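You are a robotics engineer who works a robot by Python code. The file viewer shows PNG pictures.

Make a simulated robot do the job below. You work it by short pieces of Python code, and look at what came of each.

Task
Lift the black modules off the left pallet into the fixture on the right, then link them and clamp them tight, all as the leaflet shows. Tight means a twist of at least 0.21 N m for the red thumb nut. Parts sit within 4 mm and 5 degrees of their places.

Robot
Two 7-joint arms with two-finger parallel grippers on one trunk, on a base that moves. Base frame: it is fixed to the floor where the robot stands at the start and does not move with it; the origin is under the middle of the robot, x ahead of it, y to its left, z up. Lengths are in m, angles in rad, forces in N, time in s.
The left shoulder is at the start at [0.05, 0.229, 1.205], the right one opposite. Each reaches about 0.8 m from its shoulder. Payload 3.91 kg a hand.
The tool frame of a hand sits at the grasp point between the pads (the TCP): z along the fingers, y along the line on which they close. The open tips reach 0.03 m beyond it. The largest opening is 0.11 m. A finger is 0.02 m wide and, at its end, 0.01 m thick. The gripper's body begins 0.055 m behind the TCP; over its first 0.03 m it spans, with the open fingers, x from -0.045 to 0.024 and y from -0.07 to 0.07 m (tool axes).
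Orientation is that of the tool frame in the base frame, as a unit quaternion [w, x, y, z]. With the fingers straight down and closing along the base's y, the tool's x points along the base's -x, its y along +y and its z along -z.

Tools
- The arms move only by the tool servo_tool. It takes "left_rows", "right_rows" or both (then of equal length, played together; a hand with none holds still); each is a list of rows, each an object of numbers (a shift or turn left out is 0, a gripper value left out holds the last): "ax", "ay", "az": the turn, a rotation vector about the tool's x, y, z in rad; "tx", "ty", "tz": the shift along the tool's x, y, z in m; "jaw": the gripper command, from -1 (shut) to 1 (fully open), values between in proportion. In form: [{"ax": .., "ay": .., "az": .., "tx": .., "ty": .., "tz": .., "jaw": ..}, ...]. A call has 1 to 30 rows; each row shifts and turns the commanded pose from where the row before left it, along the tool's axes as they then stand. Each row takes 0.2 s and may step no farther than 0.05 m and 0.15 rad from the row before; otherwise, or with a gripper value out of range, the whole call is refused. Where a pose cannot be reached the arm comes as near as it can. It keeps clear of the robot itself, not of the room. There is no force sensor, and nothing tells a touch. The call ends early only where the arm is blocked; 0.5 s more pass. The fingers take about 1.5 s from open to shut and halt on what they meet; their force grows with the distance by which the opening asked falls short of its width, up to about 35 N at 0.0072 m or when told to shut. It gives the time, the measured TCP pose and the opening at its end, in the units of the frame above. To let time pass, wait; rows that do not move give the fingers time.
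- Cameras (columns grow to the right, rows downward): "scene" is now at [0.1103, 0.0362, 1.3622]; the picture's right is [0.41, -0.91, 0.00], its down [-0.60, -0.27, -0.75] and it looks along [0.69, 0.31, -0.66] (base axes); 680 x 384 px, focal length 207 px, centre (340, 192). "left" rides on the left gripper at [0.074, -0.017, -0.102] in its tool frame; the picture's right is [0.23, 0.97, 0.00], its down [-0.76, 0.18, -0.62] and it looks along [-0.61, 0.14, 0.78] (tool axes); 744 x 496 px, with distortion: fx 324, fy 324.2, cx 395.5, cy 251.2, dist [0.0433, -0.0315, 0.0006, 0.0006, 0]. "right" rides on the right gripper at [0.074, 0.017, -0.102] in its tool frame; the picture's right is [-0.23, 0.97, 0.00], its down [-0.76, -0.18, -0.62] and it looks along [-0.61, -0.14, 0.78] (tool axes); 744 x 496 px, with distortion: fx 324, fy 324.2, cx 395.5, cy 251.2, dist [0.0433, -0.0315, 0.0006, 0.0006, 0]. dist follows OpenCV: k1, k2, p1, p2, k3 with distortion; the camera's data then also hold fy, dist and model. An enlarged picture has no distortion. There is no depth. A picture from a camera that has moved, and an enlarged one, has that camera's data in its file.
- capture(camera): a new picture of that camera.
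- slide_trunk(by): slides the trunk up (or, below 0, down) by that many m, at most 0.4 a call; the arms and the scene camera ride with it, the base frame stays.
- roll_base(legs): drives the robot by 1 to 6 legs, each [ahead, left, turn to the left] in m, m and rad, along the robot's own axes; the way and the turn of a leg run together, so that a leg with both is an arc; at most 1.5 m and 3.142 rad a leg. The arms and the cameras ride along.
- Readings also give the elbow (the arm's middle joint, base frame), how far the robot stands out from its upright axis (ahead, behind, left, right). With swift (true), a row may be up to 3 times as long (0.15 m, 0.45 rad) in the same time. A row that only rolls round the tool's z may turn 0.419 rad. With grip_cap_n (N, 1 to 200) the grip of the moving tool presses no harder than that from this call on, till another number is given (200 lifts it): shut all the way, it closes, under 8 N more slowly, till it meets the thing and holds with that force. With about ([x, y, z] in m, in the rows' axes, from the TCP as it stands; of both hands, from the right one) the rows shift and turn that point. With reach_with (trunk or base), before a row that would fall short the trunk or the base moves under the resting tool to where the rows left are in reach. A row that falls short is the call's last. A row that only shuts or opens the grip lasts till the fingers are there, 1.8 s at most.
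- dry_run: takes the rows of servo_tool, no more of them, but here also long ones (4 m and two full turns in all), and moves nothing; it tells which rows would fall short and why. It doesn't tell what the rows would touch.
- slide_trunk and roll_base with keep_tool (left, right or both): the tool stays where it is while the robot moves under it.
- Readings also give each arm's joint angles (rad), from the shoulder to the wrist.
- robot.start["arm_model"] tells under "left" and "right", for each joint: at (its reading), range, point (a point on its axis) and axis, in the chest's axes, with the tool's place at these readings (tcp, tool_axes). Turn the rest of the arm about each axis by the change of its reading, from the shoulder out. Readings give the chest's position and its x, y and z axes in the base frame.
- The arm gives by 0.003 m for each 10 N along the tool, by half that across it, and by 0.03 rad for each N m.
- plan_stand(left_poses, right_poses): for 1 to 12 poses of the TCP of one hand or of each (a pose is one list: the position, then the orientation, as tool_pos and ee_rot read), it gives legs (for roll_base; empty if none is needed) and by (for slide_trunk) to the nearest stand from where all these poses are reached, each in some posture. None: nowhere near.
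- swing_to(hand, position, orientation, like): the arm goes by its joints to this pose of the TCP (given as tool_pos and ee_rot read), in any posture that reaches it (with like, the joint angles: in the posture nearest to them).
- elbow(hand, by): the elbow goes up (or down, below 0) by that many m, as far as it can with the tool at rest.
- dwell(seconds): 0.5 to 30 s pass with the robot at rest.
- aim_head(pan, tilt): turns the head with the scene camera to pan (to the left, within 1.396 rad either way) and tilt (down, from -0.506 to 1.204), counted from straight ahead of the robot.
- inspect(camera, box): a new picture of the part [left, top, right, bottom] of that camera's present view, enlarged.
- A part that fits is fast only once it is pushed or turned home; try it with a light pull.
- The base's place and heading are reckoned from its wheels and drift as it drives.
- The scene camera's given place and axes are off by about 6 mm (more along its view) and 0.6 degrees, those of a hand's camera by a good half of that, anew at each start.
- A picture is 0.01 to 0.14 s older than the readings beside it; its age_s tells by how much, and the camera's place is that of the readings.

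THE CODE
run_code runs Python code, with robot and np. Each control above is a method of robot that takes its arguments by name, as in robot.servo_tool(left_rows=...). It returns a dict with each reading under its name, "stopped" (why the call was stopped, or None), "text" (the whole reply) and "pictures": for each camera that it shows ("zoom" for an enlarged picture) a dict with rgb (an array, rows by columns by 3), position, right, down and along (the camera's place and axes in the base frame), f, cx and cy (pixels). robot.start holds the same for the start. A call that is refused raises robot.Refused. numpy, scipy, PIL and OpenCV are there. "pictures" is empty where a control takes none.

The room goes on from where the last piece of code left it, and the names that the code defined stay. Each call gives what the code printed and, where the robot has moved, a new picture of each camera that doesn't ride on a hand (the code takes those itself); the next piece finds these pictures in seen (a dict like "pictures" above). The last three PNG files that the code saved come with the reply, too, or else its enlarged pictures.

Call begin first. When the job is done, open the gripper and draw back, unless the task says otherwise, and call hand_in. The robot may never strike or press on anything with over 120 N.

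Request:
begin()

```text
The code runs in /workdir/runs/start0.
clock: 0.0
left_tool_pos: [0.3099, 0.1677, 1.2699]
left_ee_rot: [0.0, -0.001, 1.0, -0.001]
left_grip_width: 0.1102
left_joint angles: [2.056, 0.761, -1.218, 1.972, -0.92, 2.011, -1.71]
left_elbow: [0.2569, 0.4264, 1.3201]
right_tool_pos: [0.4096, -0.0782, 1.2083]
right_ee_rot: [0.0, 0.0, 1.0, 0.0]
right_grip_width: 0.1098
right_joint angles: [1.758, 0.419, -1.175, 1.691, -1.323, 2.009, -1.778]
right_elbow: [0.3321, -0.3391, 1.2662]
trunk travel left (down, up): [-0.425, 0.078]
robot x, y, heading: [0.0004, 0.0005, 0.004]
stands out: [0.454, 0.295, 0.496, 0.405]
chest position: [0.0001, -0.0003, 1.2063]
chest axes: [[1.0, 0.0, 0.0], [0.0, 1.0, 0.0], [0.0, 0.0, 1.0]]
head pan, tilt: [0.421, 0.716]
at 0 s; pictures: scene
```

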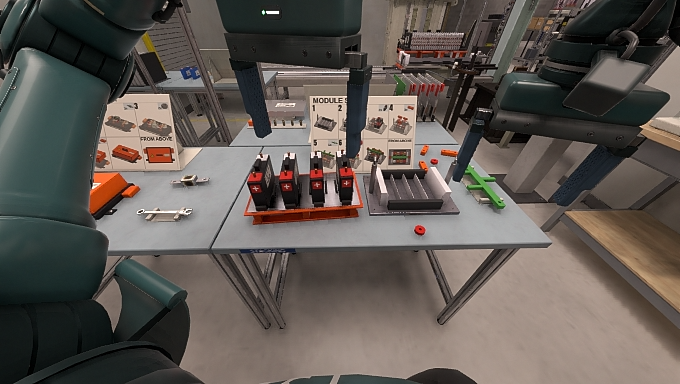

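```python
from PIL import Image
import json
print(robot.start.keys())
print({k:v for k,v in robot.start.items() if k not in('pictures','text')})
def save(p,name):
    Image.fromarray(p['rgb']).save(name)
r=robot.inspect(camera='scene',box=[300,85,430,175]); save(r['pictures']['zoom'],'a.png'); print(r['text']); print({k:v for k,v in r['pictures']['zoom'].items() if k!='rgb'})
r=robot.inspect(camera='scene',box=[235,135,375,235]); save(r['pictures']['zoom'],'b.png')
r=robot.inspect(camera='scene',box=[360,135,520,245]); save(r['pictures']['zoom'],'c.png')
```

```text
dict_keys(['stopped', 'text', 'clock', 'left_tool_pos', 'left_ee_rot', 'left_grip_width', 'left_joint angles', 'left_elbow', 'right_tool_pos', 'right_ee_rot', 'right_grip_width', 'right_joint angles', 'right_elbow', 'trunk travel left (down, up)', 'robot x, y, heading', 'stands out', 'chest position', 'chest axes', 'head pan, tilt', 'pictures', 'arm_model'])
{'stopped': None, 'clock': 0.0, 'left_tool_pos': [0.3099, 0.1677, 1.2699], 'left_ee_rot': [0.0, -0.001, 1.0, -0.001], 'left_grip_width': 0.1102, 'left_joint angles': [2.056, 0.761, -1.218, 1.972, -0.92, 2.011, -1.71], 'left_elbow': [0.2569, 0.4264, 1.3201], 'right_tool_pos': [0.4096, -0.0782, 1.2083], 'right_ee_rot': [0.0, 0.0, 1.0, 0.0], 'right_grip_width': 0.1098, 'right_joint angles': [1.758, 0.419, -1.175, 1.691, -1.323, 2.009, -1.778], 'right_elbow': [0.3321, -0.3391, 1.2662], 'trunk travel left (down, up)': [-0.425, 0.078], 'robot x, y, heading': [0.0004, 0.0005, 0.004], 'stands out': [0.454, 0.295, 0.496, 0.405], 'chest position': [0.0001, -0.0003, 1.2063], 'chest axes': [[1.0, 0.0, 0.0], [0.0, 1.0, 0.0], [0.0, 0.0, 1.0]], 'head pan, tilt': [0.421, 0.716], 'arm_model': {'left': {'at': [2.05547, 0.76061, -1.21807, 1.97275, -0.91979, 2.00992, -1.7113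], 'range': [[-1.15192, 2.96706], [-0.40143, 2.56563], [-2.56563, 2.56563], [0.03491, 2.51327], [-2.86234, 2.86234], [-2.00713, 2.00713], [-3.00197, 3.00197]], 'point': [[0.05, 0.1646, 0.0], [0.05, 0.229, 0.0], [0.1096, 0.2931, 0.0314], [0.257, 0.4291, 0.1168], [0.2843, 0.3505, 0.1687], [0.3103, 0.1679, 0.2557], [0.3104, 0.1678, 0.2007]], 'axis': [[0.0, -1.0, 0.0], [-0.4659, 0.0, 0.8849], [-0.641, -0.6893, -0.3375], [0.6479, -0.2503, -0.7194], [-0.1279, 0.8953, -0.4266], [0.9899, 0.1414, 0.0], [-0.0002, 0.0016, 1.0]], 'slides': [False, False, False, False, False, False, False], 'tcp': [0.3104, 0.1676, 0.0657], 'tool_axes': [[-1.0, -0.0015, -0.0002], [-0.0015, 1.0, -0.0016], [0.0002, -0.0016, -1.0]]}, 'right': {'at': [1.75702, 0.41888, -1.17496, 1.69105, -1.32313, 2.00957, -1.77919], 'range': [[-1.15192, 2.96706], [-0.40143, 2.56563], [-2.56563, 2.56563], [0.03491, 2.51327], [-2.86234, 2.86234], [-2.00713, 2.00713], [-3.00197, 3.00197]], 'point': [[0.05, -0.1646, 0.0], [0.05, -0.229, 0.0], [0.1335, -0.2668, 0.0157], [0.3342, -0.3382, 0.0614], [0.3708, -0.2593, 0.1067], [0.409, -0.0786, 0.1933], [0.409, -0.0786, 0.1383]], 'axis': [[0.0, -1.0, 0.0], [0.1852, 0.0, -0.9827], [0.8977, -0.4067, 0.1692], [-0.325, -0.3523, 0.8777], [0.1875, 0.8856, 0.4249], [-0.9783, 0.2071, 0.0001], [-0.0001, 0.0001, -1.0]], 'slides': [False, False, False, False, False, False, False], 'tcp': [0.409, -0.0786, 0.0033], 'tool_axes': [[-1.0, 0.0002, 0.0001], [0.0002, 1.0, 0.0001], [-0.0001, 0.0001, -1.0]]}}}
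4.27 times; it has an f, cx and cy of its own
{'position': array([0.1103, 0.0362, 1.3622]), 'right': array([ 0.4084, -0.9128,  0.    ]), 'down': array([-0.5993, -0.2681, -0.7543]), 'along': array([ 0.6885,  0.308 , -0.6565]), 'f': 883.6, 'cx': 233.3, 'cy': 456.5, 'age_s': 0.106}
at 0 s; pictures: a.png, b.png, c.png
```

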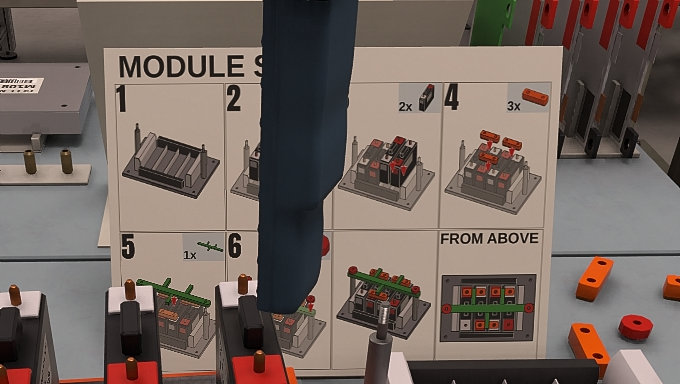

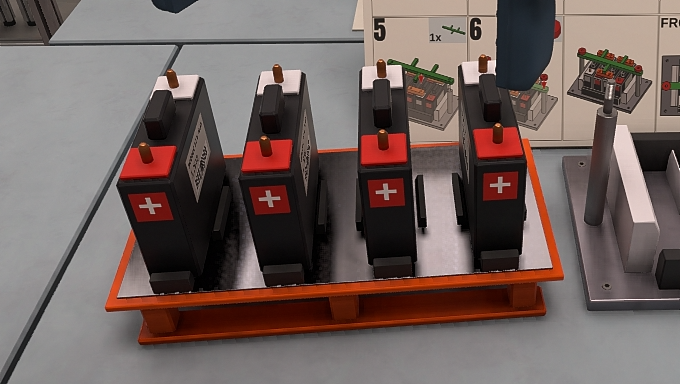

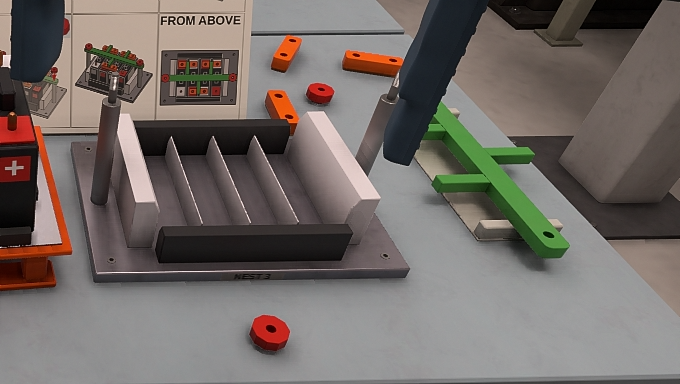

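```python
from scipy.spatial.transform import Rotation as Rot
import cv2
def q2R(q): return Rot.from_quat([q[1],q[2],q[3],q[0]]).as_matrix()
def R2q(R):
    q=Rot.from_matrix(R).as_quat(); return [q[3],q[0],q[1],q[2]]
r=robot.capture(camera='left'); pl=r['pictures']['left']; save(pl,'a.png'); print(r['text']); print({k:v for k,v in pl.items() if k!='rgb'})
r=robot.capture(camera='right'); pr=r['pictures']['right']; save(pr,'b.png'); print({k:v for k,v in pr.items() if k!='rgb'})
print(r.keys())
```

```text
taken
{'position': array([0.2362, 0.1503, 1.3711]), 'right': array([-0.2291,  0.9734, -0.0024]), 'down': array([0.7616, 0.1807, 0.6223]), 'along': array([ 0.6062,  0.1407, -0.7828]), 'f': 324.0, 'cx': 395.5, 'cy': 251.2, 'fy': 324.2, 'dist': array([ 0.0433, -0.0315,  0.0006,  0.0006,  0.    ]), 'model': 'radial', 'age_s': 0.121}
{'position': array([ 0.3359, -0.0617,  1.3112]), 'right': array([ 2.273e-01,  9.738e-01, -7.000e-04]), 'down': array([ 0.7609, -0.1771,  0.6242]), 'along': array([ 0.6078, -0.1425, -0.7812]), 'f': 324.0, 'cx': 395.5, 'cy': 251.2, 'fy': 324.2, 'dist': array([ 0.0433, -0.0315,  0.0006,  0.0006,  0.    ]), 'model': 'radial', 'age_s': 0.105}
dict_keys(['stopped', 'text', 'taken', 'pictures'])
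at 0 s; pictures: a.png, b.png
```

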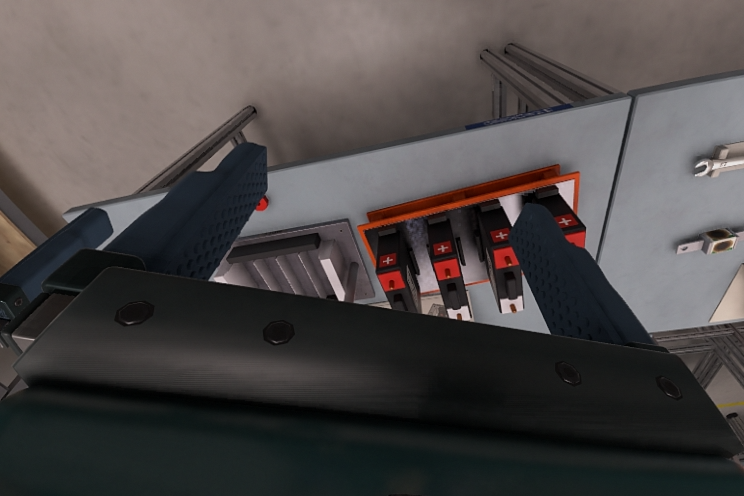

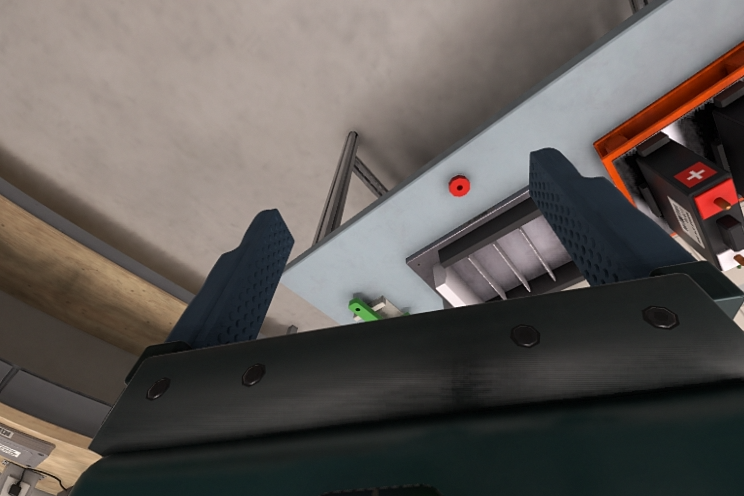

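```python
def ray(p,u,v):
    fy=p.get('fy',p['f'])
    if 'dist' in p and p['dist'] is not None:
        K=np.array([[p['f'],0,p['cx']],[0,fy,p['cy']],[0,0,1.]])
        x,y=cv2.undistortPoints(np.array([[[u,v]]],float),K,np.array(p['dist'],float))[0,0]
    else:
        x,y=(u-p['cx'])/p['f'],(v-p['cy'])/fy
    d=x*np.array(p['right'])+y*np.array(p['down'])+np.array(p['along'])
    return np.array(p['position'],float),d/np.linalg.norm(d)
def tri(obs):
    A=np.zeros((3,3));b=np.zeros(3);rs=[ray(*o) for o in obs]
    for o,d in rs:
        M=np.eye(3)-np.outer(d,d);A+=M;b+=M@o
    x=np.linalg.solve(A,b)
    return x,[round(float(np.linalg.norm((np.eye(3)-np.outer(d,d))@(x-o))),4) for o,d in rs]
def onz(p,u,v,z):
    o,d=ray(p,u,v); return o+d*(z-o[2])/d[2]
def proj(p,X):
    X=np.atleast_2d(X)-np.array(p['position'])
    c=np.stack([X@np.array(p['right']),X@np.array(p['down']),X@np.array(p['along'])],1)
    x=c[:,0]/c[:,2];y=c[:,1]/c[:,2]
    if 'dist' in p and p['dist'] is not None:
        k1,k2,p1,p2,k3=p['dist'];r2=x*x+y*y;s=1+k1*r2+k2*r2*r2+k3*r2**3
        x,y=x*s+2*p1*x*y+p2*(r2+2*x*x),y*s+p1*(r2+2*y*y)+2*p2*x*y
    return np.stack([x*p['f']+p['cx'],y*p.get('fy',p['f'])+p['cy']],1)
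np.set_printoptions(precision=4,suppress=True,linewidth=150)
ps=robot.start['pictures']['scene']
print(tri([(ps,419.5,230),(pr,459,186),(pl,263,203)]))
print(tri([(ps,551,244),(pr,281,274),(pl,63,213)]))
print(tri([(ps,210,250),(pl,631,93)]))
```

```text
(array([ 0.5925, -0.021 ,  0.8421]), [0.0029, 0.0028, 0.0011])
(array([ 0.6983, -0.3823,  0.8453]), [0.0053, 0.0079, 0.0031])
(array([0.2723, 0.5239, 0.8345]), [0.0023, 0.0023])
at 0 s; pictures: none, as the robot has not moved
```

```python
th=0.44
Rt=Rot.from_euler('z',th).as_matrix()
for n,(u,v,z) in dict(palFL=(253,222,.835),palFR=(358,215,.835),fixFL=(369,214,.845),fixFR=(460,212,.845),fixBL=(364,175,.845),nut=(419.5,230,.845),nut2=(434,162,.845),bar1=(500,205,.86),bar2=(465,165,.86),link1=(424,150,.845),link2=(450,153,.845),link3=(424,167,.845),leafL=(312,171,.835),leafR=(412,169,.835),edge=(210,250,.835),corner=(551,244,.835)).items():
    X=onz(ps,u,v,z); print(n,X,Rt.T@X)
S={}
def upd(r):
    for k,v in r.items():
        if k not in('pictures','text'): S[k]=v
    return r
upd(robot.start)
def pose(h): return np.array(S[h+'_tool_pos']),q2R(S[h+'_ee_rot'])
def mkrows(p0,R0,p1,R1,step=0.04,astep=0.13,jaw=None,n=None):
    rv=Rot.from_matrix(R0.T@R1).as_rotvec()
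    if n is None: n=max(1,int(np.ceil(max(np.linalg.norm(p1-p0)/step,np.linalg.norm(rv)/astep)-1e-9)))
    rows=[];R=R0.copy();dp=(p1-p0)/n;dR=Rot.from_rotvec(rv/n).as_matrix()
    for i in range(n):
        t=R.T@dp
        row=dict(tx=float(t[0]),ty=float(t[1]),tz=float(t[2]),ax=float(rv[0]/n),ay=float(rv[1]/n),az=float(rv[2]/n))
        if jaw is not None: row['jaw']=float(jaw)
        rows.append(row);R=R@dR
    return rows
p,R=pose('left')
rows=mkrows(p,R,p+np.array([-0.05,0.2,0.0]),R)
print(robot.dry_run(left_rows=rows)['text'])
```

```text
palFL [0.4064 0.4855 0.835 ] [0.5745 0.2661 0.835 ]
palFR [0.5785 0.1778 0.835 ] [ 0.5992 -0.0855  0.835 ]
fixFL [0.5892 0.1427 0.845 ] [ 0.5938 -0.1218  0.845 ]
fixFR [ 0.7253 -0.1388  0.845 ] [ 0.5971 -0.4345  0.845 ]
fixBL [0.7932 0.2312 0.845 ] [ 0.8161 -0.1286  0.845 ]
nut [ 0.5887 -0.0234  0.845 ] [ 0.5227 -0.2719  0.845 ]
nut2 [ 1.0183 -0.0276  0.845 ] [ 0.9095 -0.4587  0.845 ]
bar1 [ 0.7998 -0.2592  0.86  ] [ 0.6132 -0.5752  0.86  ]
bar2 [ 1.0219 -0.1509  0.86  ] [ 0.8602 -0.5718  0.86  ]
link1 [1.1125 0.0281 0.845 ] [ 1.0185 -0.4484  0.845 ]
link2 [ 1.134  -0.0908  0.845 ] [ 0.9873 -0.5652  0.845 ]
link3 [0.9577 0.0089 0.845 ] [ 0.8703 -0.3999  0.845 ]
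leafL [0.7412 0.453  0.835 ] [0.8635 0.0942 0.835 ]
leafR [0.936 0.055 0.835] [ 0.8703 -0.3489  0.835 ]
edge [0.2709 0.5258 0.835 ] [0.469  0.3604 0.835 ]
corner [ 0.7049 -0.3934  0.835 ] [ 0.4702 -0.6562  0.835 ]
left hand would fall short: row 5, 6 (row 5: joint 1, 6 at its end (1 is at the shoulder); short by 0.007 m and 0.0 rad; another posture of the arm reaches the last pose; with reach_with the robot looks for a place from which the rows are in reach)
at 0 s; pictures: scene
```

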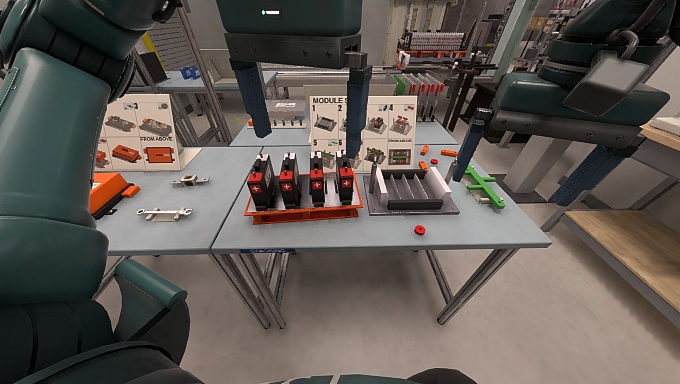

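```python
def servo(**kw):
    r=robot.servo_tool(**kw); upd(r)
    if r['stopped']: print('STOPPED',r['stopped'])
    return r
p,R=pose('left')
rowsL=mkrows(p,R,p+np.array([0.04,0.2,-0.03]),R,n=6)
p,R=pose('right')
rowsR=mkrows(p,R,p+np.array([0.0,-0.17,0.0]),R,n=6)
print(robot.dry_run(left_rows=rowsL,right_rows=rowsR)['text'])
r=servo(left_rows=rowsL,right_rows=rowsR); print(r['text']); print(r['pictures'].keys())
r=robot.inspect(camera='scene',box=[305,92,420,172]); save(r['pictures']['zoom'],'a.png')
```

```text
every row is in reach
clock: 1.7
left_tool_pos: [0.3491, 0.3722, 1.2404]
left_ee_rot: [0.0, -0.001, 1.0, -0.003]
left_grip_width: 0.1102
left_joint angles: [2.484, 1.251, -1.892, 1.836, -1.134, 2.019, -2.499]
left_elbow: [0.1271, 0.5159, 1.291]
right_tool_pos: [0.4081, -0.25, 1.209]
right_ee_rot: [0.0, 0.0, 1.0, 0.001]
right_grip_width: 0.1098
right_joint angles: [2.075, 0.935, -1.581, 1.812, -1.173, 1.873, -2.206]
right_elbow: [0.2251, -0.4654, 1.2987]
left joints allow a turn about the tool's z of: [0.349, -5.585]
right joints allow a turn about the tool's z of: [5.411, -0.698]
trunk travel left (down, up): [-0.425, 0.078]
robot x, y, heading: [0.0004, 0.0005, 0.004]
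stands out: [0.456, 0.295, 0.582, 0.529]
chest position: [0.0002, -0.0001, 1.2035]
chest axes: [[1.0, 0.0, 0.0001], [0.0, 1.0, -0.0002], [-0.0001, 0.0002, 1.0]]
head pan, tilt: [0.421, 0.716]
dict_keys([])
at 2 s; pictures: scene, a.png
```

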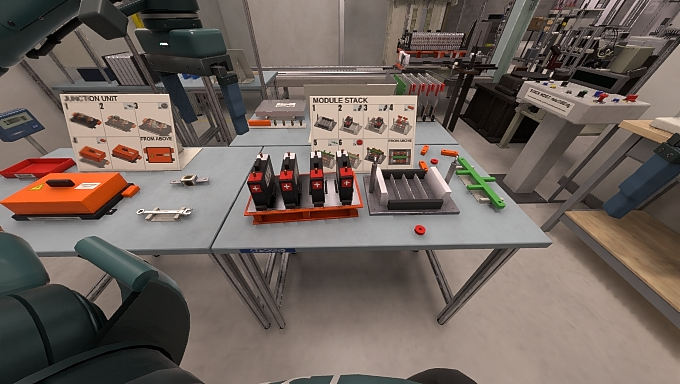

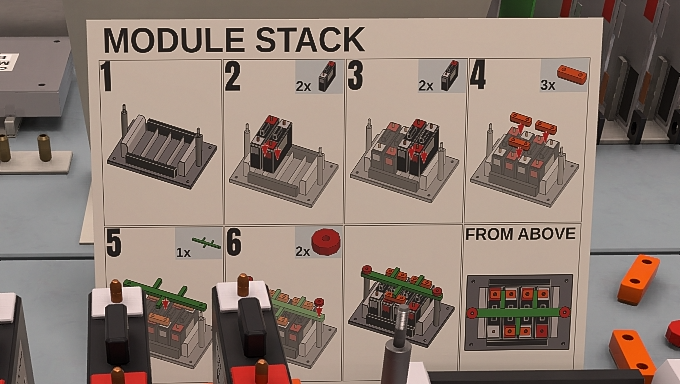

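```python
r=upd(robot.roll_base(legs=[[0,0,0.436],[0.10,-0.15,0]])); print(r['text'])
r=upd(robot.aim_head(pan=0,tilt=0.75)); print(r['text'])
```

```text
clock: 5.2
left_tool_pos: [0.3187, 0.3886, 1.2401]
left_ee_rot: [0.0, -0.215, 0.977, -0.001]
left_grip_width: 0.1102
left_joint angles: [2.482, 1.25, -1.888, 1.841, -1.134, 2.019, -2.494]
left_elbow: [0.0539, 0.4277, 1.2911]
right_tool_pos: [0.6292, -0.151, 1.2081]
right_ee_rot: [0.001, -0.215, 0.977, 0.001]
right_grip_width: 0.1098
right_joint angles: [2.073, 0.934, -1.581, 1.81, -1.175, 1.876, -2.204]
right_elbow: [0.5514, -0.424, 1.3019]
trunk travel left (down, up): [-0.424, 0.079]
robot x, y, heading: [0.1536, -0.095, 0.427]
stands out: [0.457, 0.295, 0.582, 0.529]
chest position: [0.1556, -0.095, 1.2028]
chest axes: [[0.9083, 0.4183, -0.0002], [-0.4183, 0.9083, 0.0003], [0.0003, -0.0002, 1.0]]
head pan, tilt: [0.421, 0.716]
clock: 6.5
left_tool_pos: [0.3186, 0.3886, 1.2401]
left_ee_rot: [0.0, -0.215, 0.977, -0.001]
left_grip_width: 0.1102
left_joint angles: [2.482, 1.25, -1.888, 1.841, -1.134, 2.019, -2.494]
left_elbow: [0.0539, 0.4277, 1.2911]
right_tool_pos: [0.6292, -0.1509, 1.2083]
right_ee_rot: [0.001, -0.215, 0.977, 0.001]
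right_grip_width: 0.1098
right_joint angles: [2.073, 0.934, -1.581, 1.81, -1.175, 1.876, -2.204]
right_elbow: [0.5514, -0.424, 1.3019]
trunk travel left (down, up): [-0.424, 0.079]
robot x, y, heading: [0.1538, -0.0952, 0.427]
stands out: [0.457, 0.295, 0.582, 0.529]
chest position: [0.1557, -0.095, 1.2028]
chest axes: [[0.9083, 0.4183, 0.0], [-0.4183, 0.9083, 0.0], [0.0, 0.0, 1.0]]
head pan, tilt: [0.0, 0.75]
at 7 s; pictures: scene
```

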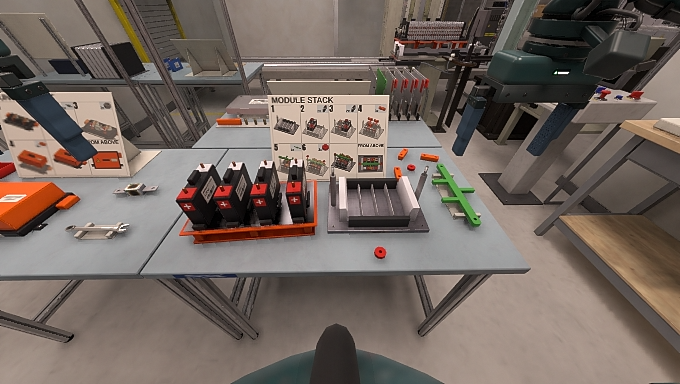

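```python
def zoom(cam,box,name=None):
    r=robot.inspect(camera=cam,box=[int(b) for b in box]); p=r['pictures']['zoom']
    if name: save(p,name)
    return p
z1=zoom('scene',[266,92,394,184],'a.png')
z2=zoom('scene',[325,140,395,182],'b.png')
r=upd(robot.aim_head(pan=0,tilt=1.2)); 
```

```text
at 8 s; pictures: scene, a.png, b.png
```

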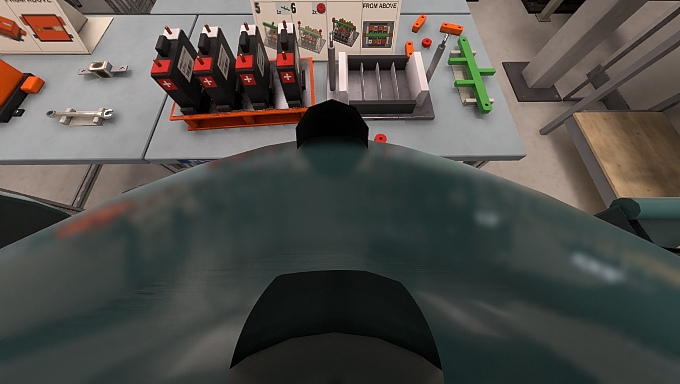

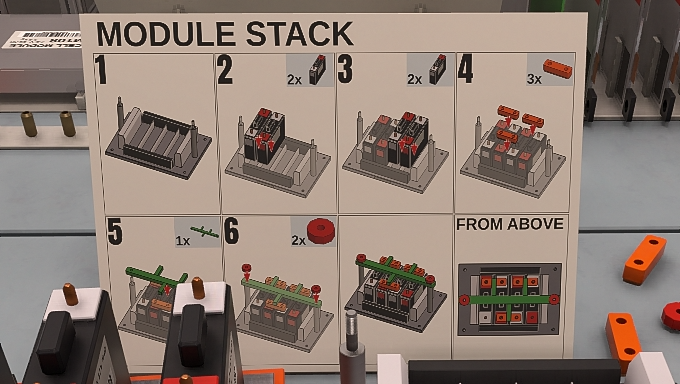

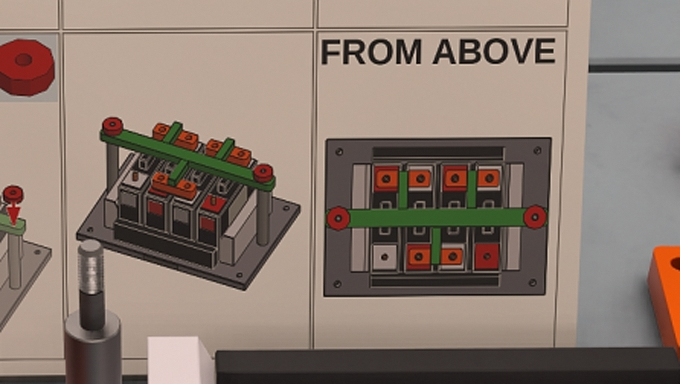

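```python
r=upd(robot.aim_head(pan=0,tilt=0.75))
ps=robot.capture(camera='scene')['pictures']['scene']
a=onz(ps,141,276,.835);b=onz(ps,530,269,.835);print(a,b,np.arctan2((b-a)[0],-(b-a)[1]))
a=onz(ps,328,233,.835);b=onz(ps,430,232,.835);print(a,b,np.arctan2((b-a)[0],-(b-a)[1]))
print(tri([(ps,380,252.5),(robot.start['pictures']['scene'],419.5,230)]))
th=0.44
Rt=Rot.from_euler('z',th).as_matrix()
D=np.diag([-1.,1,-1])
def RT(yaw=0,pitch=0,roll=0):
    # tool orientation in table frame; pitch>0 points fingers forward(+u)
    return Rot.from_euler('z',yaw).as_matrix()@Rot.from_euler('y',-pitch).as_matrix()@Rot.from_euler('x',roll).as_matrix()@D
def T2B(p): return Rt@np.array(p,float)
def B2T(p): return Rt.T@np.array(p,float)
def tpose(h):
    p,R=pose(h); return B2T(p),Rt.T@R
def rows_to(h,p,R=None,**kw):
    p0,R0=tpose(h)
    if R is None: R=R0
    return mkrows(p0,R0,np.array(p,float),R,**kw)
def dry(h,p,R=None,**kw):
    t=robot.dry_run(**{h+'_rows':rows_to(h,p,R,**kw)[:30]})['text']; return t
print(tpose('right'),tpose('left'),B2T(S['chest position']))
for n,(u,v,z) in dict(palFL=(190,243,.835),palFR=(316,236,.835),fixFL=(328,233,.835),fixFR=(430,232,.835),nut=(380,252.5,.845),nut2=(411,167,.845),bar1=(476,221,.86),bar2=(438,164,.86),link1=(402,154,.845),link2=(429,157,.845),link3=(397,172,.845),leafR=(385,178,.835),edge=(141,276,.835),corner=(530,269,.835)).items():
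    X=onz(ps,u,v,z); print(n,Rt.T@X)
print(dry('right',[0.62,-0.26,1.08],RT(0,0.0)))
```

```text
[0.2668 0.5219 0.835 ] [ 0.7097 -0.3942  0.835 ] 0.4504280016969307
[0.5885 0.1446 0.835 ] [ 0.7229 -0.1381  0.835 ] 0.44366492797068247
(array([ 0.5729, -0.021 ,  0.8625]), [0.0005, 0.0005])
(array([ 0.505 , -0.4045,  1.2083]), array([[-1.    ,  0.0068,  0.0024],
       [ 0.0068,  1.    ,  0.0015],
       [-0.0024,  0.0015, -1.    ]])) (array([0.4538, 0.2159, 1.2401]), array([[-1.    ,  0.0068, -0.0004],
       [ 0.0068,  1.    , -0.0019],
       [ 0.0004, -0.002 , -1.    ]])) [ 0.1003 -0.1522  1.2028]
palFL [0.5619 0.2835 0.835 ]
palFR [ 0.5834 -0.084   0.835 ]
fixFL [ 0.5941 -0.1198  0.835 ]
fixFR [ 0.5952 -0.4328  0.835 ]
nut [ 0.5203 -0.2666  0.845 ]
nut2 [ 0.9175 -0.4557  0.845 ]
bar1 [ 0.6168 -0.574   0.86  ]
bar2 [ 0.9169 -0.5637  0.86  ]
link1 [ 1.0168 -0.4406  0.845 ]
link2 [ 0.9915 -0.5549  0.845 ]
link3 [ 0.8839 -0.39    0.845 ]
leafR [ 0.8581 -0.3385  0.835 ]
edge [0.4636 0.3585 0.835 ]
corner [ 0.4743 -0.6589  0.835 ]
every row is in reach
at 9 s; pictures: scene
```

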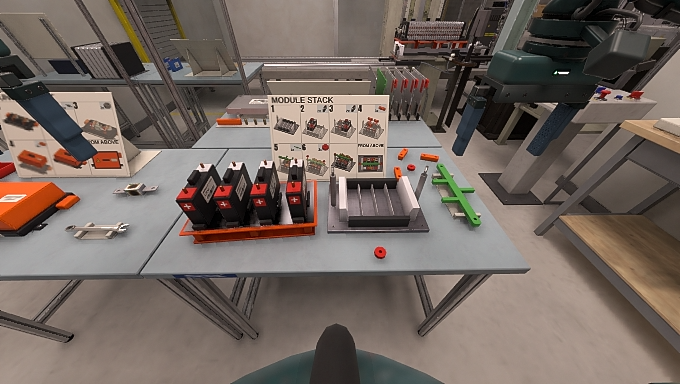

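```python
def go(h,p=None,R=None,jaw=None,step=0.04,astep=0.13,extra=0,**kw):
    if p is None: p=tpose(h)[0]
    rows=rows_to(h,p,R,step=step,astep=astep,jaw=jaw)+[{} for _ in range(extra)]
    r=None
    for i in range(0,len(rows),30):
        r=servo(**{h+'_rows':rows[i:i+30]},**kw)
        if r['stopped']: break
    p1,R1=tpose(h)
    e=np.linalg.norm(p1-np.array(p)); ea=0 if R is None else np.linalg.norm(Rot.from_matrix(R1.T@R).as_rotvec())
    print(h,'at',p1,'err %.4f %.4f'%(e,ea),'w',S[h+'_grip_width'],'t',S['clock'])
    return r
PICS=[]
def toT(p):
    q=dict(p)
    for k in('position','right','down','along'): q[k]=Rt.T@np.array(p[k],float)
    return q
def cap(cam,name=None):
    p=toT(robot.capture(camera=cam)['pictures'][cam]); p['cam']=cam
    if cam!='scene': p['tp']=tpose(cam)
    PICS.append(p); p['id']=len(PICS)-1
    if name: save(p,name)
    print('pic',p['id'],cam,name)
    return p
def zoom(cam,box,name=None):
    p=toT(robot.inspect(camera=cam,box=[int(b) for b in box])['pictures']['zoom']); p['cam']=cam
    if cam!='scene': p['tp']=tpose(cam)
    PICS.append(p); p['id']=len(PICS)-1
    if name: save(p,name)
    print('pic',p['id'],cam,'zoom',name)
    return p
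go('right',[0.66,-0.27,1.12],RT(0,-0.15))
p=cap('right','a.png')
```

```text
right at [ 0.6661 -0.268   1.1182] err 0.0066 0.0066 w 0.1098 t 11.5
pic 0 right a.png
at 12 s; pictures: scene, a.png
```

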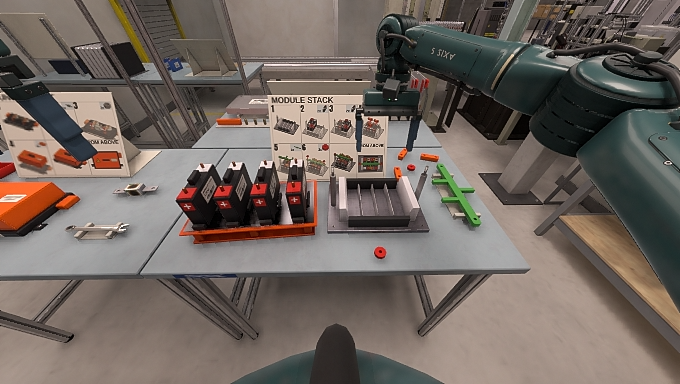

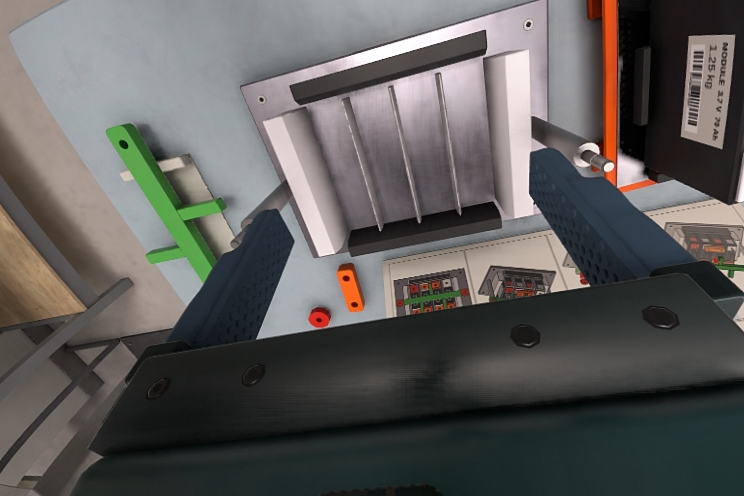

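```python
r=upd(robot.dwell(seconds=0.5)); print(tpose('right')); print(r['text'])
p=cap('right'); print(p['position'], p['tp'][0]+p['tp'][1]@np.array([0.074,0.017,-0.102]))
go('right',[0.62,-0.20,1.10],RT(0,0.55))
p=cap('right','a.png')
```

```text
(array([ 0.666 , -0.2679,  1.1177]), array([[-0.9884,  0.0052, -0.1518],
       [ 0.0057,  1.    , -0.0024],
       [ 0.1518, -0.0032, -0.9884]]))
clock: 12.0
left_tool_pos: [0.3186, 0.3886, 1.24]
left_ee_rot: [0.0, -0.215, 0.977, -0.001]
left_grip_width: 0.1102
left_joint angles: [2.482, 1.25, -1.888, 1.841, -1.134, 2.019, -2.494]
left_elbow: [0.0539, 0.4277, 1.2911]
right_tool_pos: [0.7167, 0.0413, 1.1177]
right_ee_rot: [-0.074, -0.215, 0.974, -0.018]
right_grip_width: 0.1098
right_joint angles: [1.791, 0.22, -1.656, 0.881, -1.288, 1.801, -2.466]
right_elbow: [0.5884, -0.2003, 1.272]
trunk travel left (down, up): [-0.424, 0.079]
robot x, y, heading: [0.1538, -0.0952, 0.427]
stands out: [0.649, 0.295, 0.582, 0.342]
chest position: [0.1556, -0.095, 1.2028]
chest axes: [[0.9083, 0.4183, 0.0], [-0.4183, 0.9083, 0.0], [0.0, 0.0, 1.0]]
head pan, tilt: [0.0, 0.75]
pic 1 right None
[ 0.6097 -0.2504  1.2294] [ 0.6085 -0.2502  1.2297]
right at [ 0.6142 -0.2013  1.1034] err 0.0069 0.0062 w 0.1098 t 14.3
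pic 2 right a.png
at 14 s; pictures: scene, a.png
```

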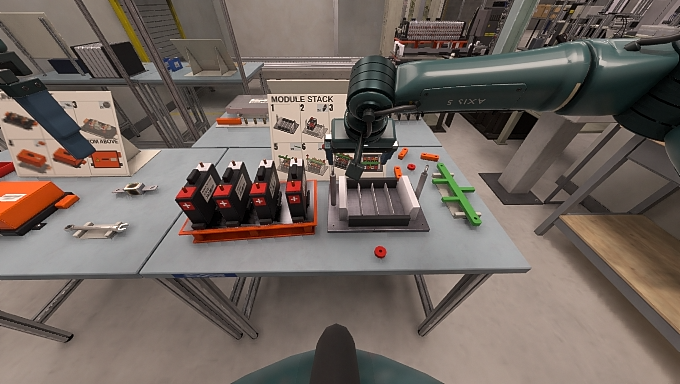

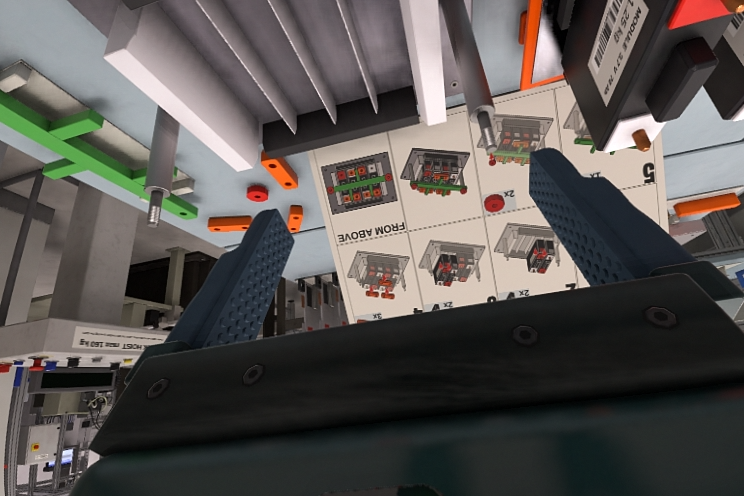

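```python
def save180(p,name): Image.fromarray(p['rgb'][::-1,::-1]).save(name)
p=zoom('right',[305,135,485,255]); save180(p,'a.png')
p=zoom('right',[335,215,485,315]); save180(p,'b.png')
p=zoom('right',[465,195,585,290]); save180(p,'c.png')
```

```text
pic 3 right zoom None
pic 4 right zoom None
pic 5 right zoom None
at 14 s; pictures: a.png, b.png, c.png
```

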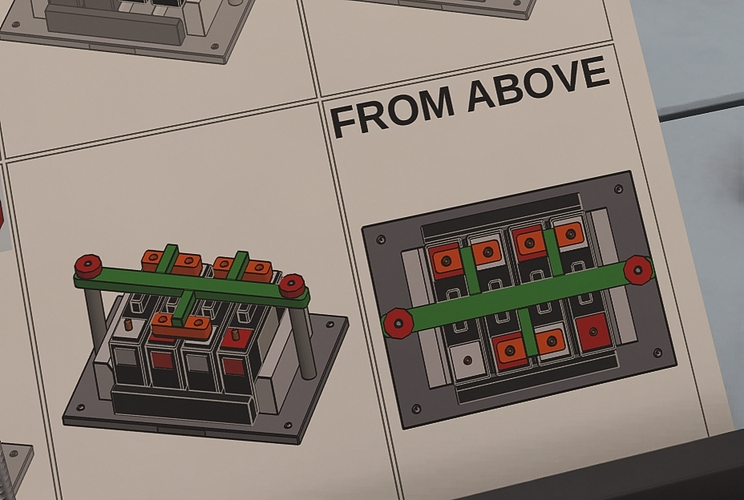

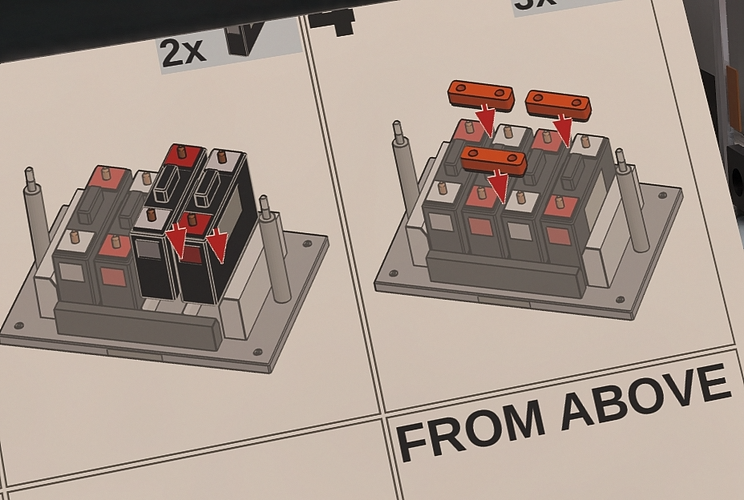

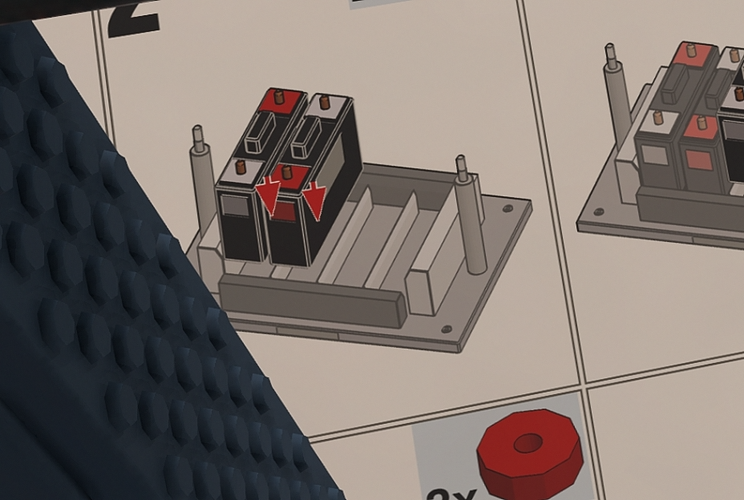

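```python
go('right',[0.55,-0.35,1.15],RT(0,0))
rows=[dict(az=-0.39) for _ in range(9)]
print(robot.dry_run(left_rows=rows)['text'])
r=servo(left_rows=rows)
print(tpose('left'))
p=cap('left','a.png')
```

```text
right at [ 0.5513 -0.3519  1.1475] err 0.0034 0.0096 w 0.1098 t 15.8
every row is in reach
(array([0.454 , 0.2154, 1.2401]), array([[ 0.9339,  0.3575,  0.0018],
       [ 0.3575, -0.9339, -0.0041],
       [ 0.0003,  0.0045, -1.    ]]))
pic 6 left a.png
at 18 s; pictures: scene, a.png
```

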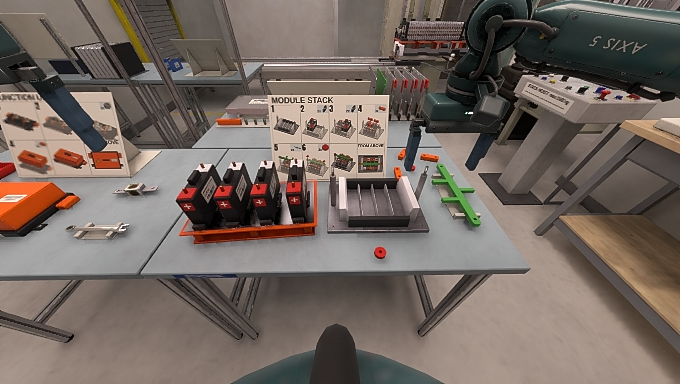

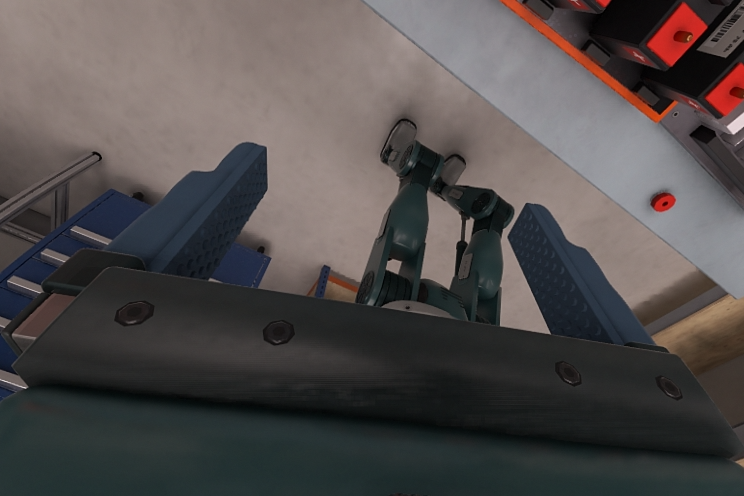

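```python
R=RT(np.radians(250),0.55)
print(dry('left',[0.30,0.30,1.10],R))
R2=RT(np.radians(215),0.5)
print(dry('left',[0.40,0.22,1.15],R2))
```

```text
left hand would fall short: row 3, 4, 5, 6, 7, 8 (row 3: joint 1, 6 at its end (1 is at the shoulder); short by 0.018 m and 0.07 rad; another posture of the arm reaches the last pose; with reach_with the robot looks for a place from which the rows are in reach)
every row is in reach
at 18 s; pictures: scene
```

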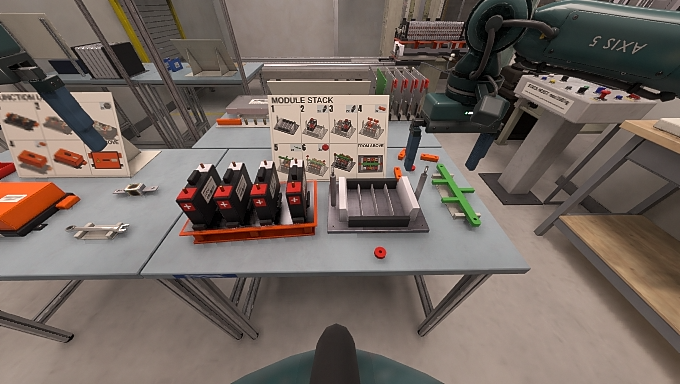

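```python
go('left',[0.40,0.22,1.15],R2)
p7=cap('left','a.png')
```

```text
left at [0.3964 0.222  1.1492] err 0.0042 0.0058 w 0.1102 t 19.5
pic 7 left a.png
at 19 s; pictures: scene, a.png
```

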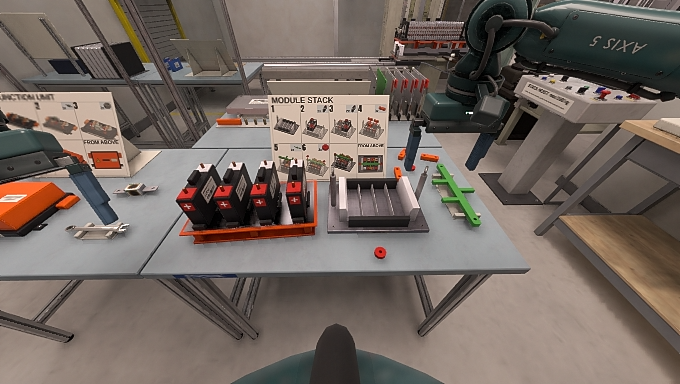

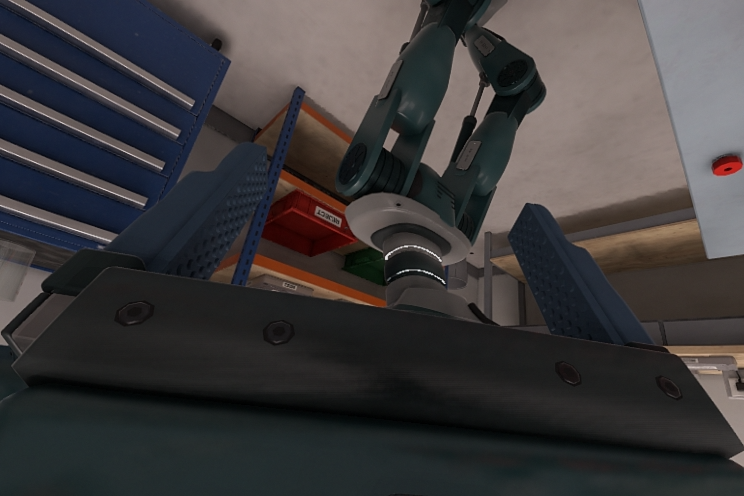

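```python
c=B2T(S['chest position'])
im=np.ascontiguousarray(p7['rgb']).copy()
for z,col in[(0.7,(255,0,0)),(0.835,(0,255,0)),(0.95,(0,128,255))]:
    for rad in(0.12,0.2):
        a=np.linspace(0,2*np.pi,60);X=np.stack([c[0]+rad*np.cos(a),c[1]+rad*np.sin(a),z+0*a],1)
        cv2.polylines(im,[proj(p7,X).astype(np.int32)],True,col,1)
Image.fromarray(im).save('a.png')
p6=PICS[6]
print(tri([(p6,513,213),(p7,545,93)]),c)
def ps_(h,lst):
    return [list(T2B(p))+R2q(Rt@R) for p,R in lst]
print(robot.plan_stand(right_poses=ps_('right',[([0.66,0.23,1.0],RT()),([0.66,0.23,1.12],RT()),([0.705,-0.35,1.0],RT()),([0.705,-0.35,1.12],RT())]))['text'])
print(robot.plan_stand(right_poses=ps_('right',[([1.02,-0.44,0.87],RT()),([0.99,-0.555,0.87],RT()),([0.705,-0.3,1.0],RT())]))['text'])
print(robot.plan_stand(right_poses=ps_('right',[([1.02,-0.44,0.87],RT())]))['text'])
```

```text
(array([ 0.2482, -0.4218,  0.3718]), [0.0028, 0.0028]) [ 0.0993 -0.153   1.2055]
legs: [[0.15, 0.225, 0.0], [0.0, 0.0, 0.262]]
by: 0.0
legs: [[0.15, -0.225, 0.0], [0.0, 0.0, 1.047]]
by: -0.1
legs: [[0.15, -0.15, 0.0], [0.0, 0.0, 1.047]]
by: -0.1
at 19 s; pictures: scene, a.png
```

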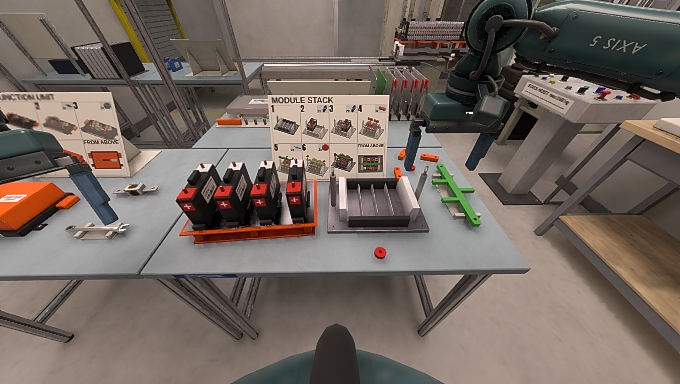

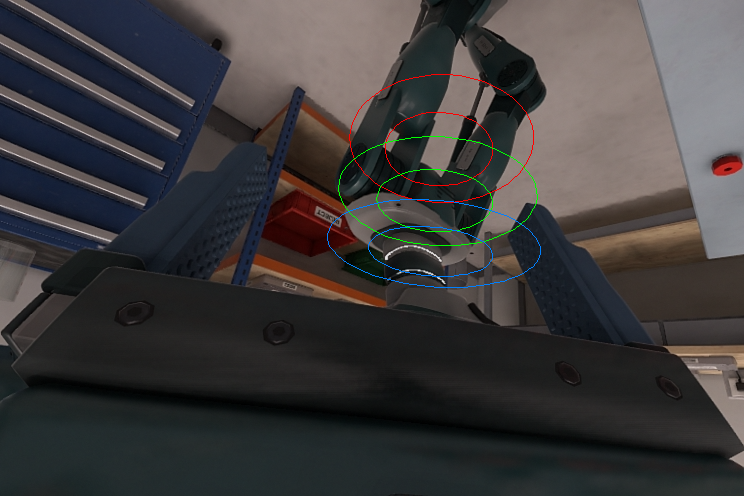

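```python
go('left',[0.42,0.22,1.20],RT(np.radians(180),0.0))
r=servo(left_rows=[dict(az=np.pi/8) for _ in range(8)]); print(tpose('left'))
s=cap('scene')
for n,(u,v) in dict(l1=(251,338),l2=(243,338),r=(422,335),rb=(414,232)).items(): print(n,onz(s,u,v,0))
print(tri([(toT(robot.start['pictures']['scene']),281,327),(s,252,338)]))
print(tri([(toT(robot.start['pictures']['scene']),441,323),(s,422,335)]))
zoom('scene',[150,250,520,384],'a.png');
```

```text
left at [0.4226 0.2196 1.2004] err 0.0027 0.0081 w 0.1102 t 21.3
(array([0.4222, 0.2178, 1.2006]), array([[-1.    ,  0.0068,  0.0009],
       [ 0.0068,  1.    ,  0.0039],
       [-0.0009,  0.0039, -1.    ]]))
pic 8 scene None
l1 [0.5043 0.331  0.    ]
l2 [0.5047 0.3748 0.    ]
r [ 0.5105 -0.6083  0.    ]
rb [ 1.1998 -0.7503  0.    ]
(array([0.4876, 0.2983, 0.0756]), [0.0008, 0.0008])
(array([ 0.5104, -0.6076,  0.0014]), [0.0004, 0.0004])
pic 9 scene zoom a.png
at 23 s; pictures: scene, a.png
```

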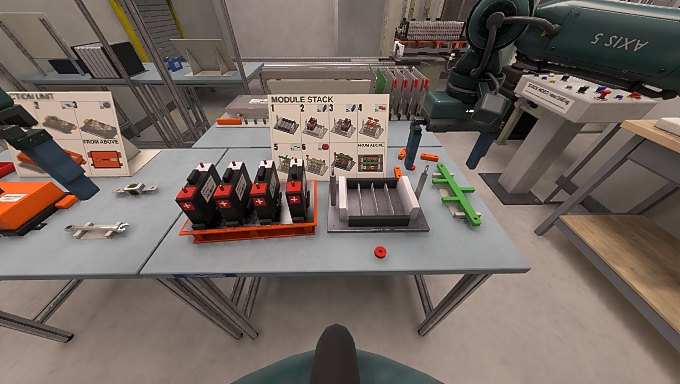

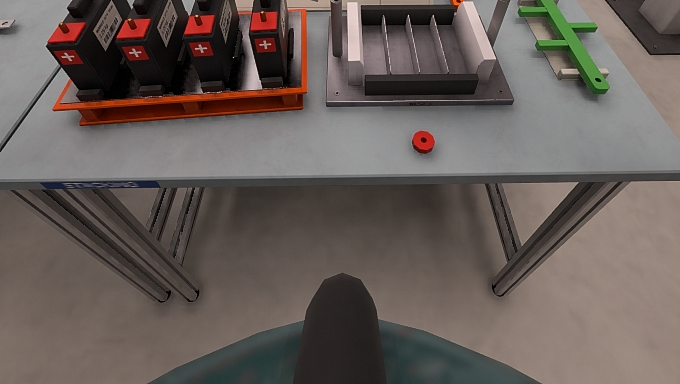

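```python
go('right',[0.47,-0.38,1.20],RT(0,0))
def base_pose():
    x,y,hd=S['robot x, y, heading']; c=B2T([x,y,0]); return c[0],c[1],hd-th
def leg_to(u,v,hd):
    u0,v0,h0=base_pose()
    d=Rot.from_euler('z',-h0).as_matrix()@np.array([u-u0,v-v0,0])
    return [[float(d[0]),float(d[1]),0.0],[0,0,float(hd-h0)]]
print(base_pose(),leg_to(0.26,0.0,0.3))
r=upd(robot.roll_base(legs=leg_to(0.26,0.0,0.3))); print(r['text'],base_pose())
r=upd(robot.aim_head(pan=-0.45,tilt=0.8))
print(tpose('right'))
```

```text
right at [ 0.4654 -0.3777  1.2007] err 0.0051 0.0109 w 0.1098 t 24.4
(np.float64(0.09860136872894722), np.float64(-0.15164184806569125), -0.013000000000000012) [[0.15941370477964728, 0.15372715761821307, 0.0], [0, 0, 0.313]]
clock: 27.6
left_tool_pos: [0.218, 0.6009, 1.199]
left_ee_rot: [0.001, -0.368, 0.93, 0.001]
left_grip_width: 0.1102
left_joint angles: [2.506, 1.395, -1.936, 2.03, -1.169, 1.995, -2.442]
left_elbow: [-0.0507, 0.5678, 1.2595]
right_tool_pos: [0.6569, 0.1983, 1.2018]
right_ee_rot: [0.0, -0.369, 0.93, 0.004]
right_grip_width: 0.1098
right_joint angles: [2.122, 0.948, -1.599, 1.976, -1.098, 1.815, -2.068]
right_elbow: [0.7106, -0.0858, 1.3094]
trunk travel left (down, up): [-0.425, 0.078]
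robot x, y, heading: [0.234, 0.113, 0.748]
stands out: [0.415, 0.295, 0.595, 0.53]
chest position: [0.2352, 0.1113, 1.2068]
chest axes: [[0.7359, 0.6771, 0.0], [-0.6771, 0.7359, -0.0002], [-0.0001, 0.0001, 1.0]]
head pan, tilt: [0.0, 0.75] (np.float64(0.25984304874592945), np.float64(0.0025671031184119554), 0.308)
(array([ 0.6789, -0.1006,  1.2018]), array([[-0.9504, -0.3109,  0.0005],
       [-0.3109,  0.9504,  0.008 ],
       [-0.003 ,  0.0074, -1.    ]]))
at 29 s; pictures: scene
```

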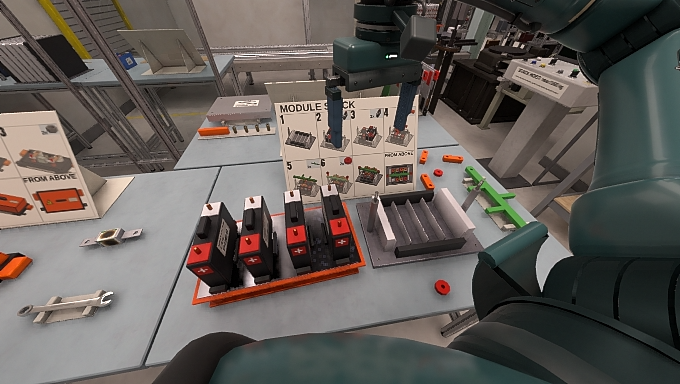

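```python
tg=np.array([0.68,-0.27,1.10])
go('right',tg,RT())
for i in range(4):
    go('right',tg,RT()); print(Rot.from_matrix(tpose('right')[1]@RT().T).as_rotvec(), S['chest position'])
for i in range(3):
    servo(right_rows=[{}]); print(tpose('right')[0],Rot.from_matrix(tpose('right')[1]@RT().T).as_rotvec())
p=cap('right','a.png')
```

```text
right at [ 0.6841 -0.2702  1.0989] err 0.0042 0.0063 w 0.1098 t 30.5
right at [ 0.6772 -0.2703  1.1023] err 0.0037 0.0059 w 0.1098 t 31.2
[0.0043 0.0011 0.0038] [0.2353, 0.111, 1.2068]
right at [ 0.6791 -0.2701  1.0994] err 0.0011 0.0032 w 0.1098 t 31.9
[-0.0024 -0.0015  0.0015] [0.2353, 0.1111, 1.2068]
right at [ 0.6811 -0.2702  1.0996] err 0.0012 0.0005 w 0.1098 t 32.4
[ 0.      0.     -0.0005] [0.2353, 0.1111, 1.2068]
right at [ 0.6778 -0.269   1.0998] err 0.0024 0.0005 w 0.1098 t 32.9
[ 0.      0.     -0.0005] [0.2353, 0.1111, 1.2068]
[ 0.6778 -0.269   1.0998] [ 0.      0.     -0.0005]
[ 0.6778 -0.269   1.0998] [ 0.      0.     -0.0005]
[ 0.6778 -0.269   1.0998] [ 0.      0.     -0.0005]
pic 10 right a.png
at 34 s; pictures: scene, a.png
```

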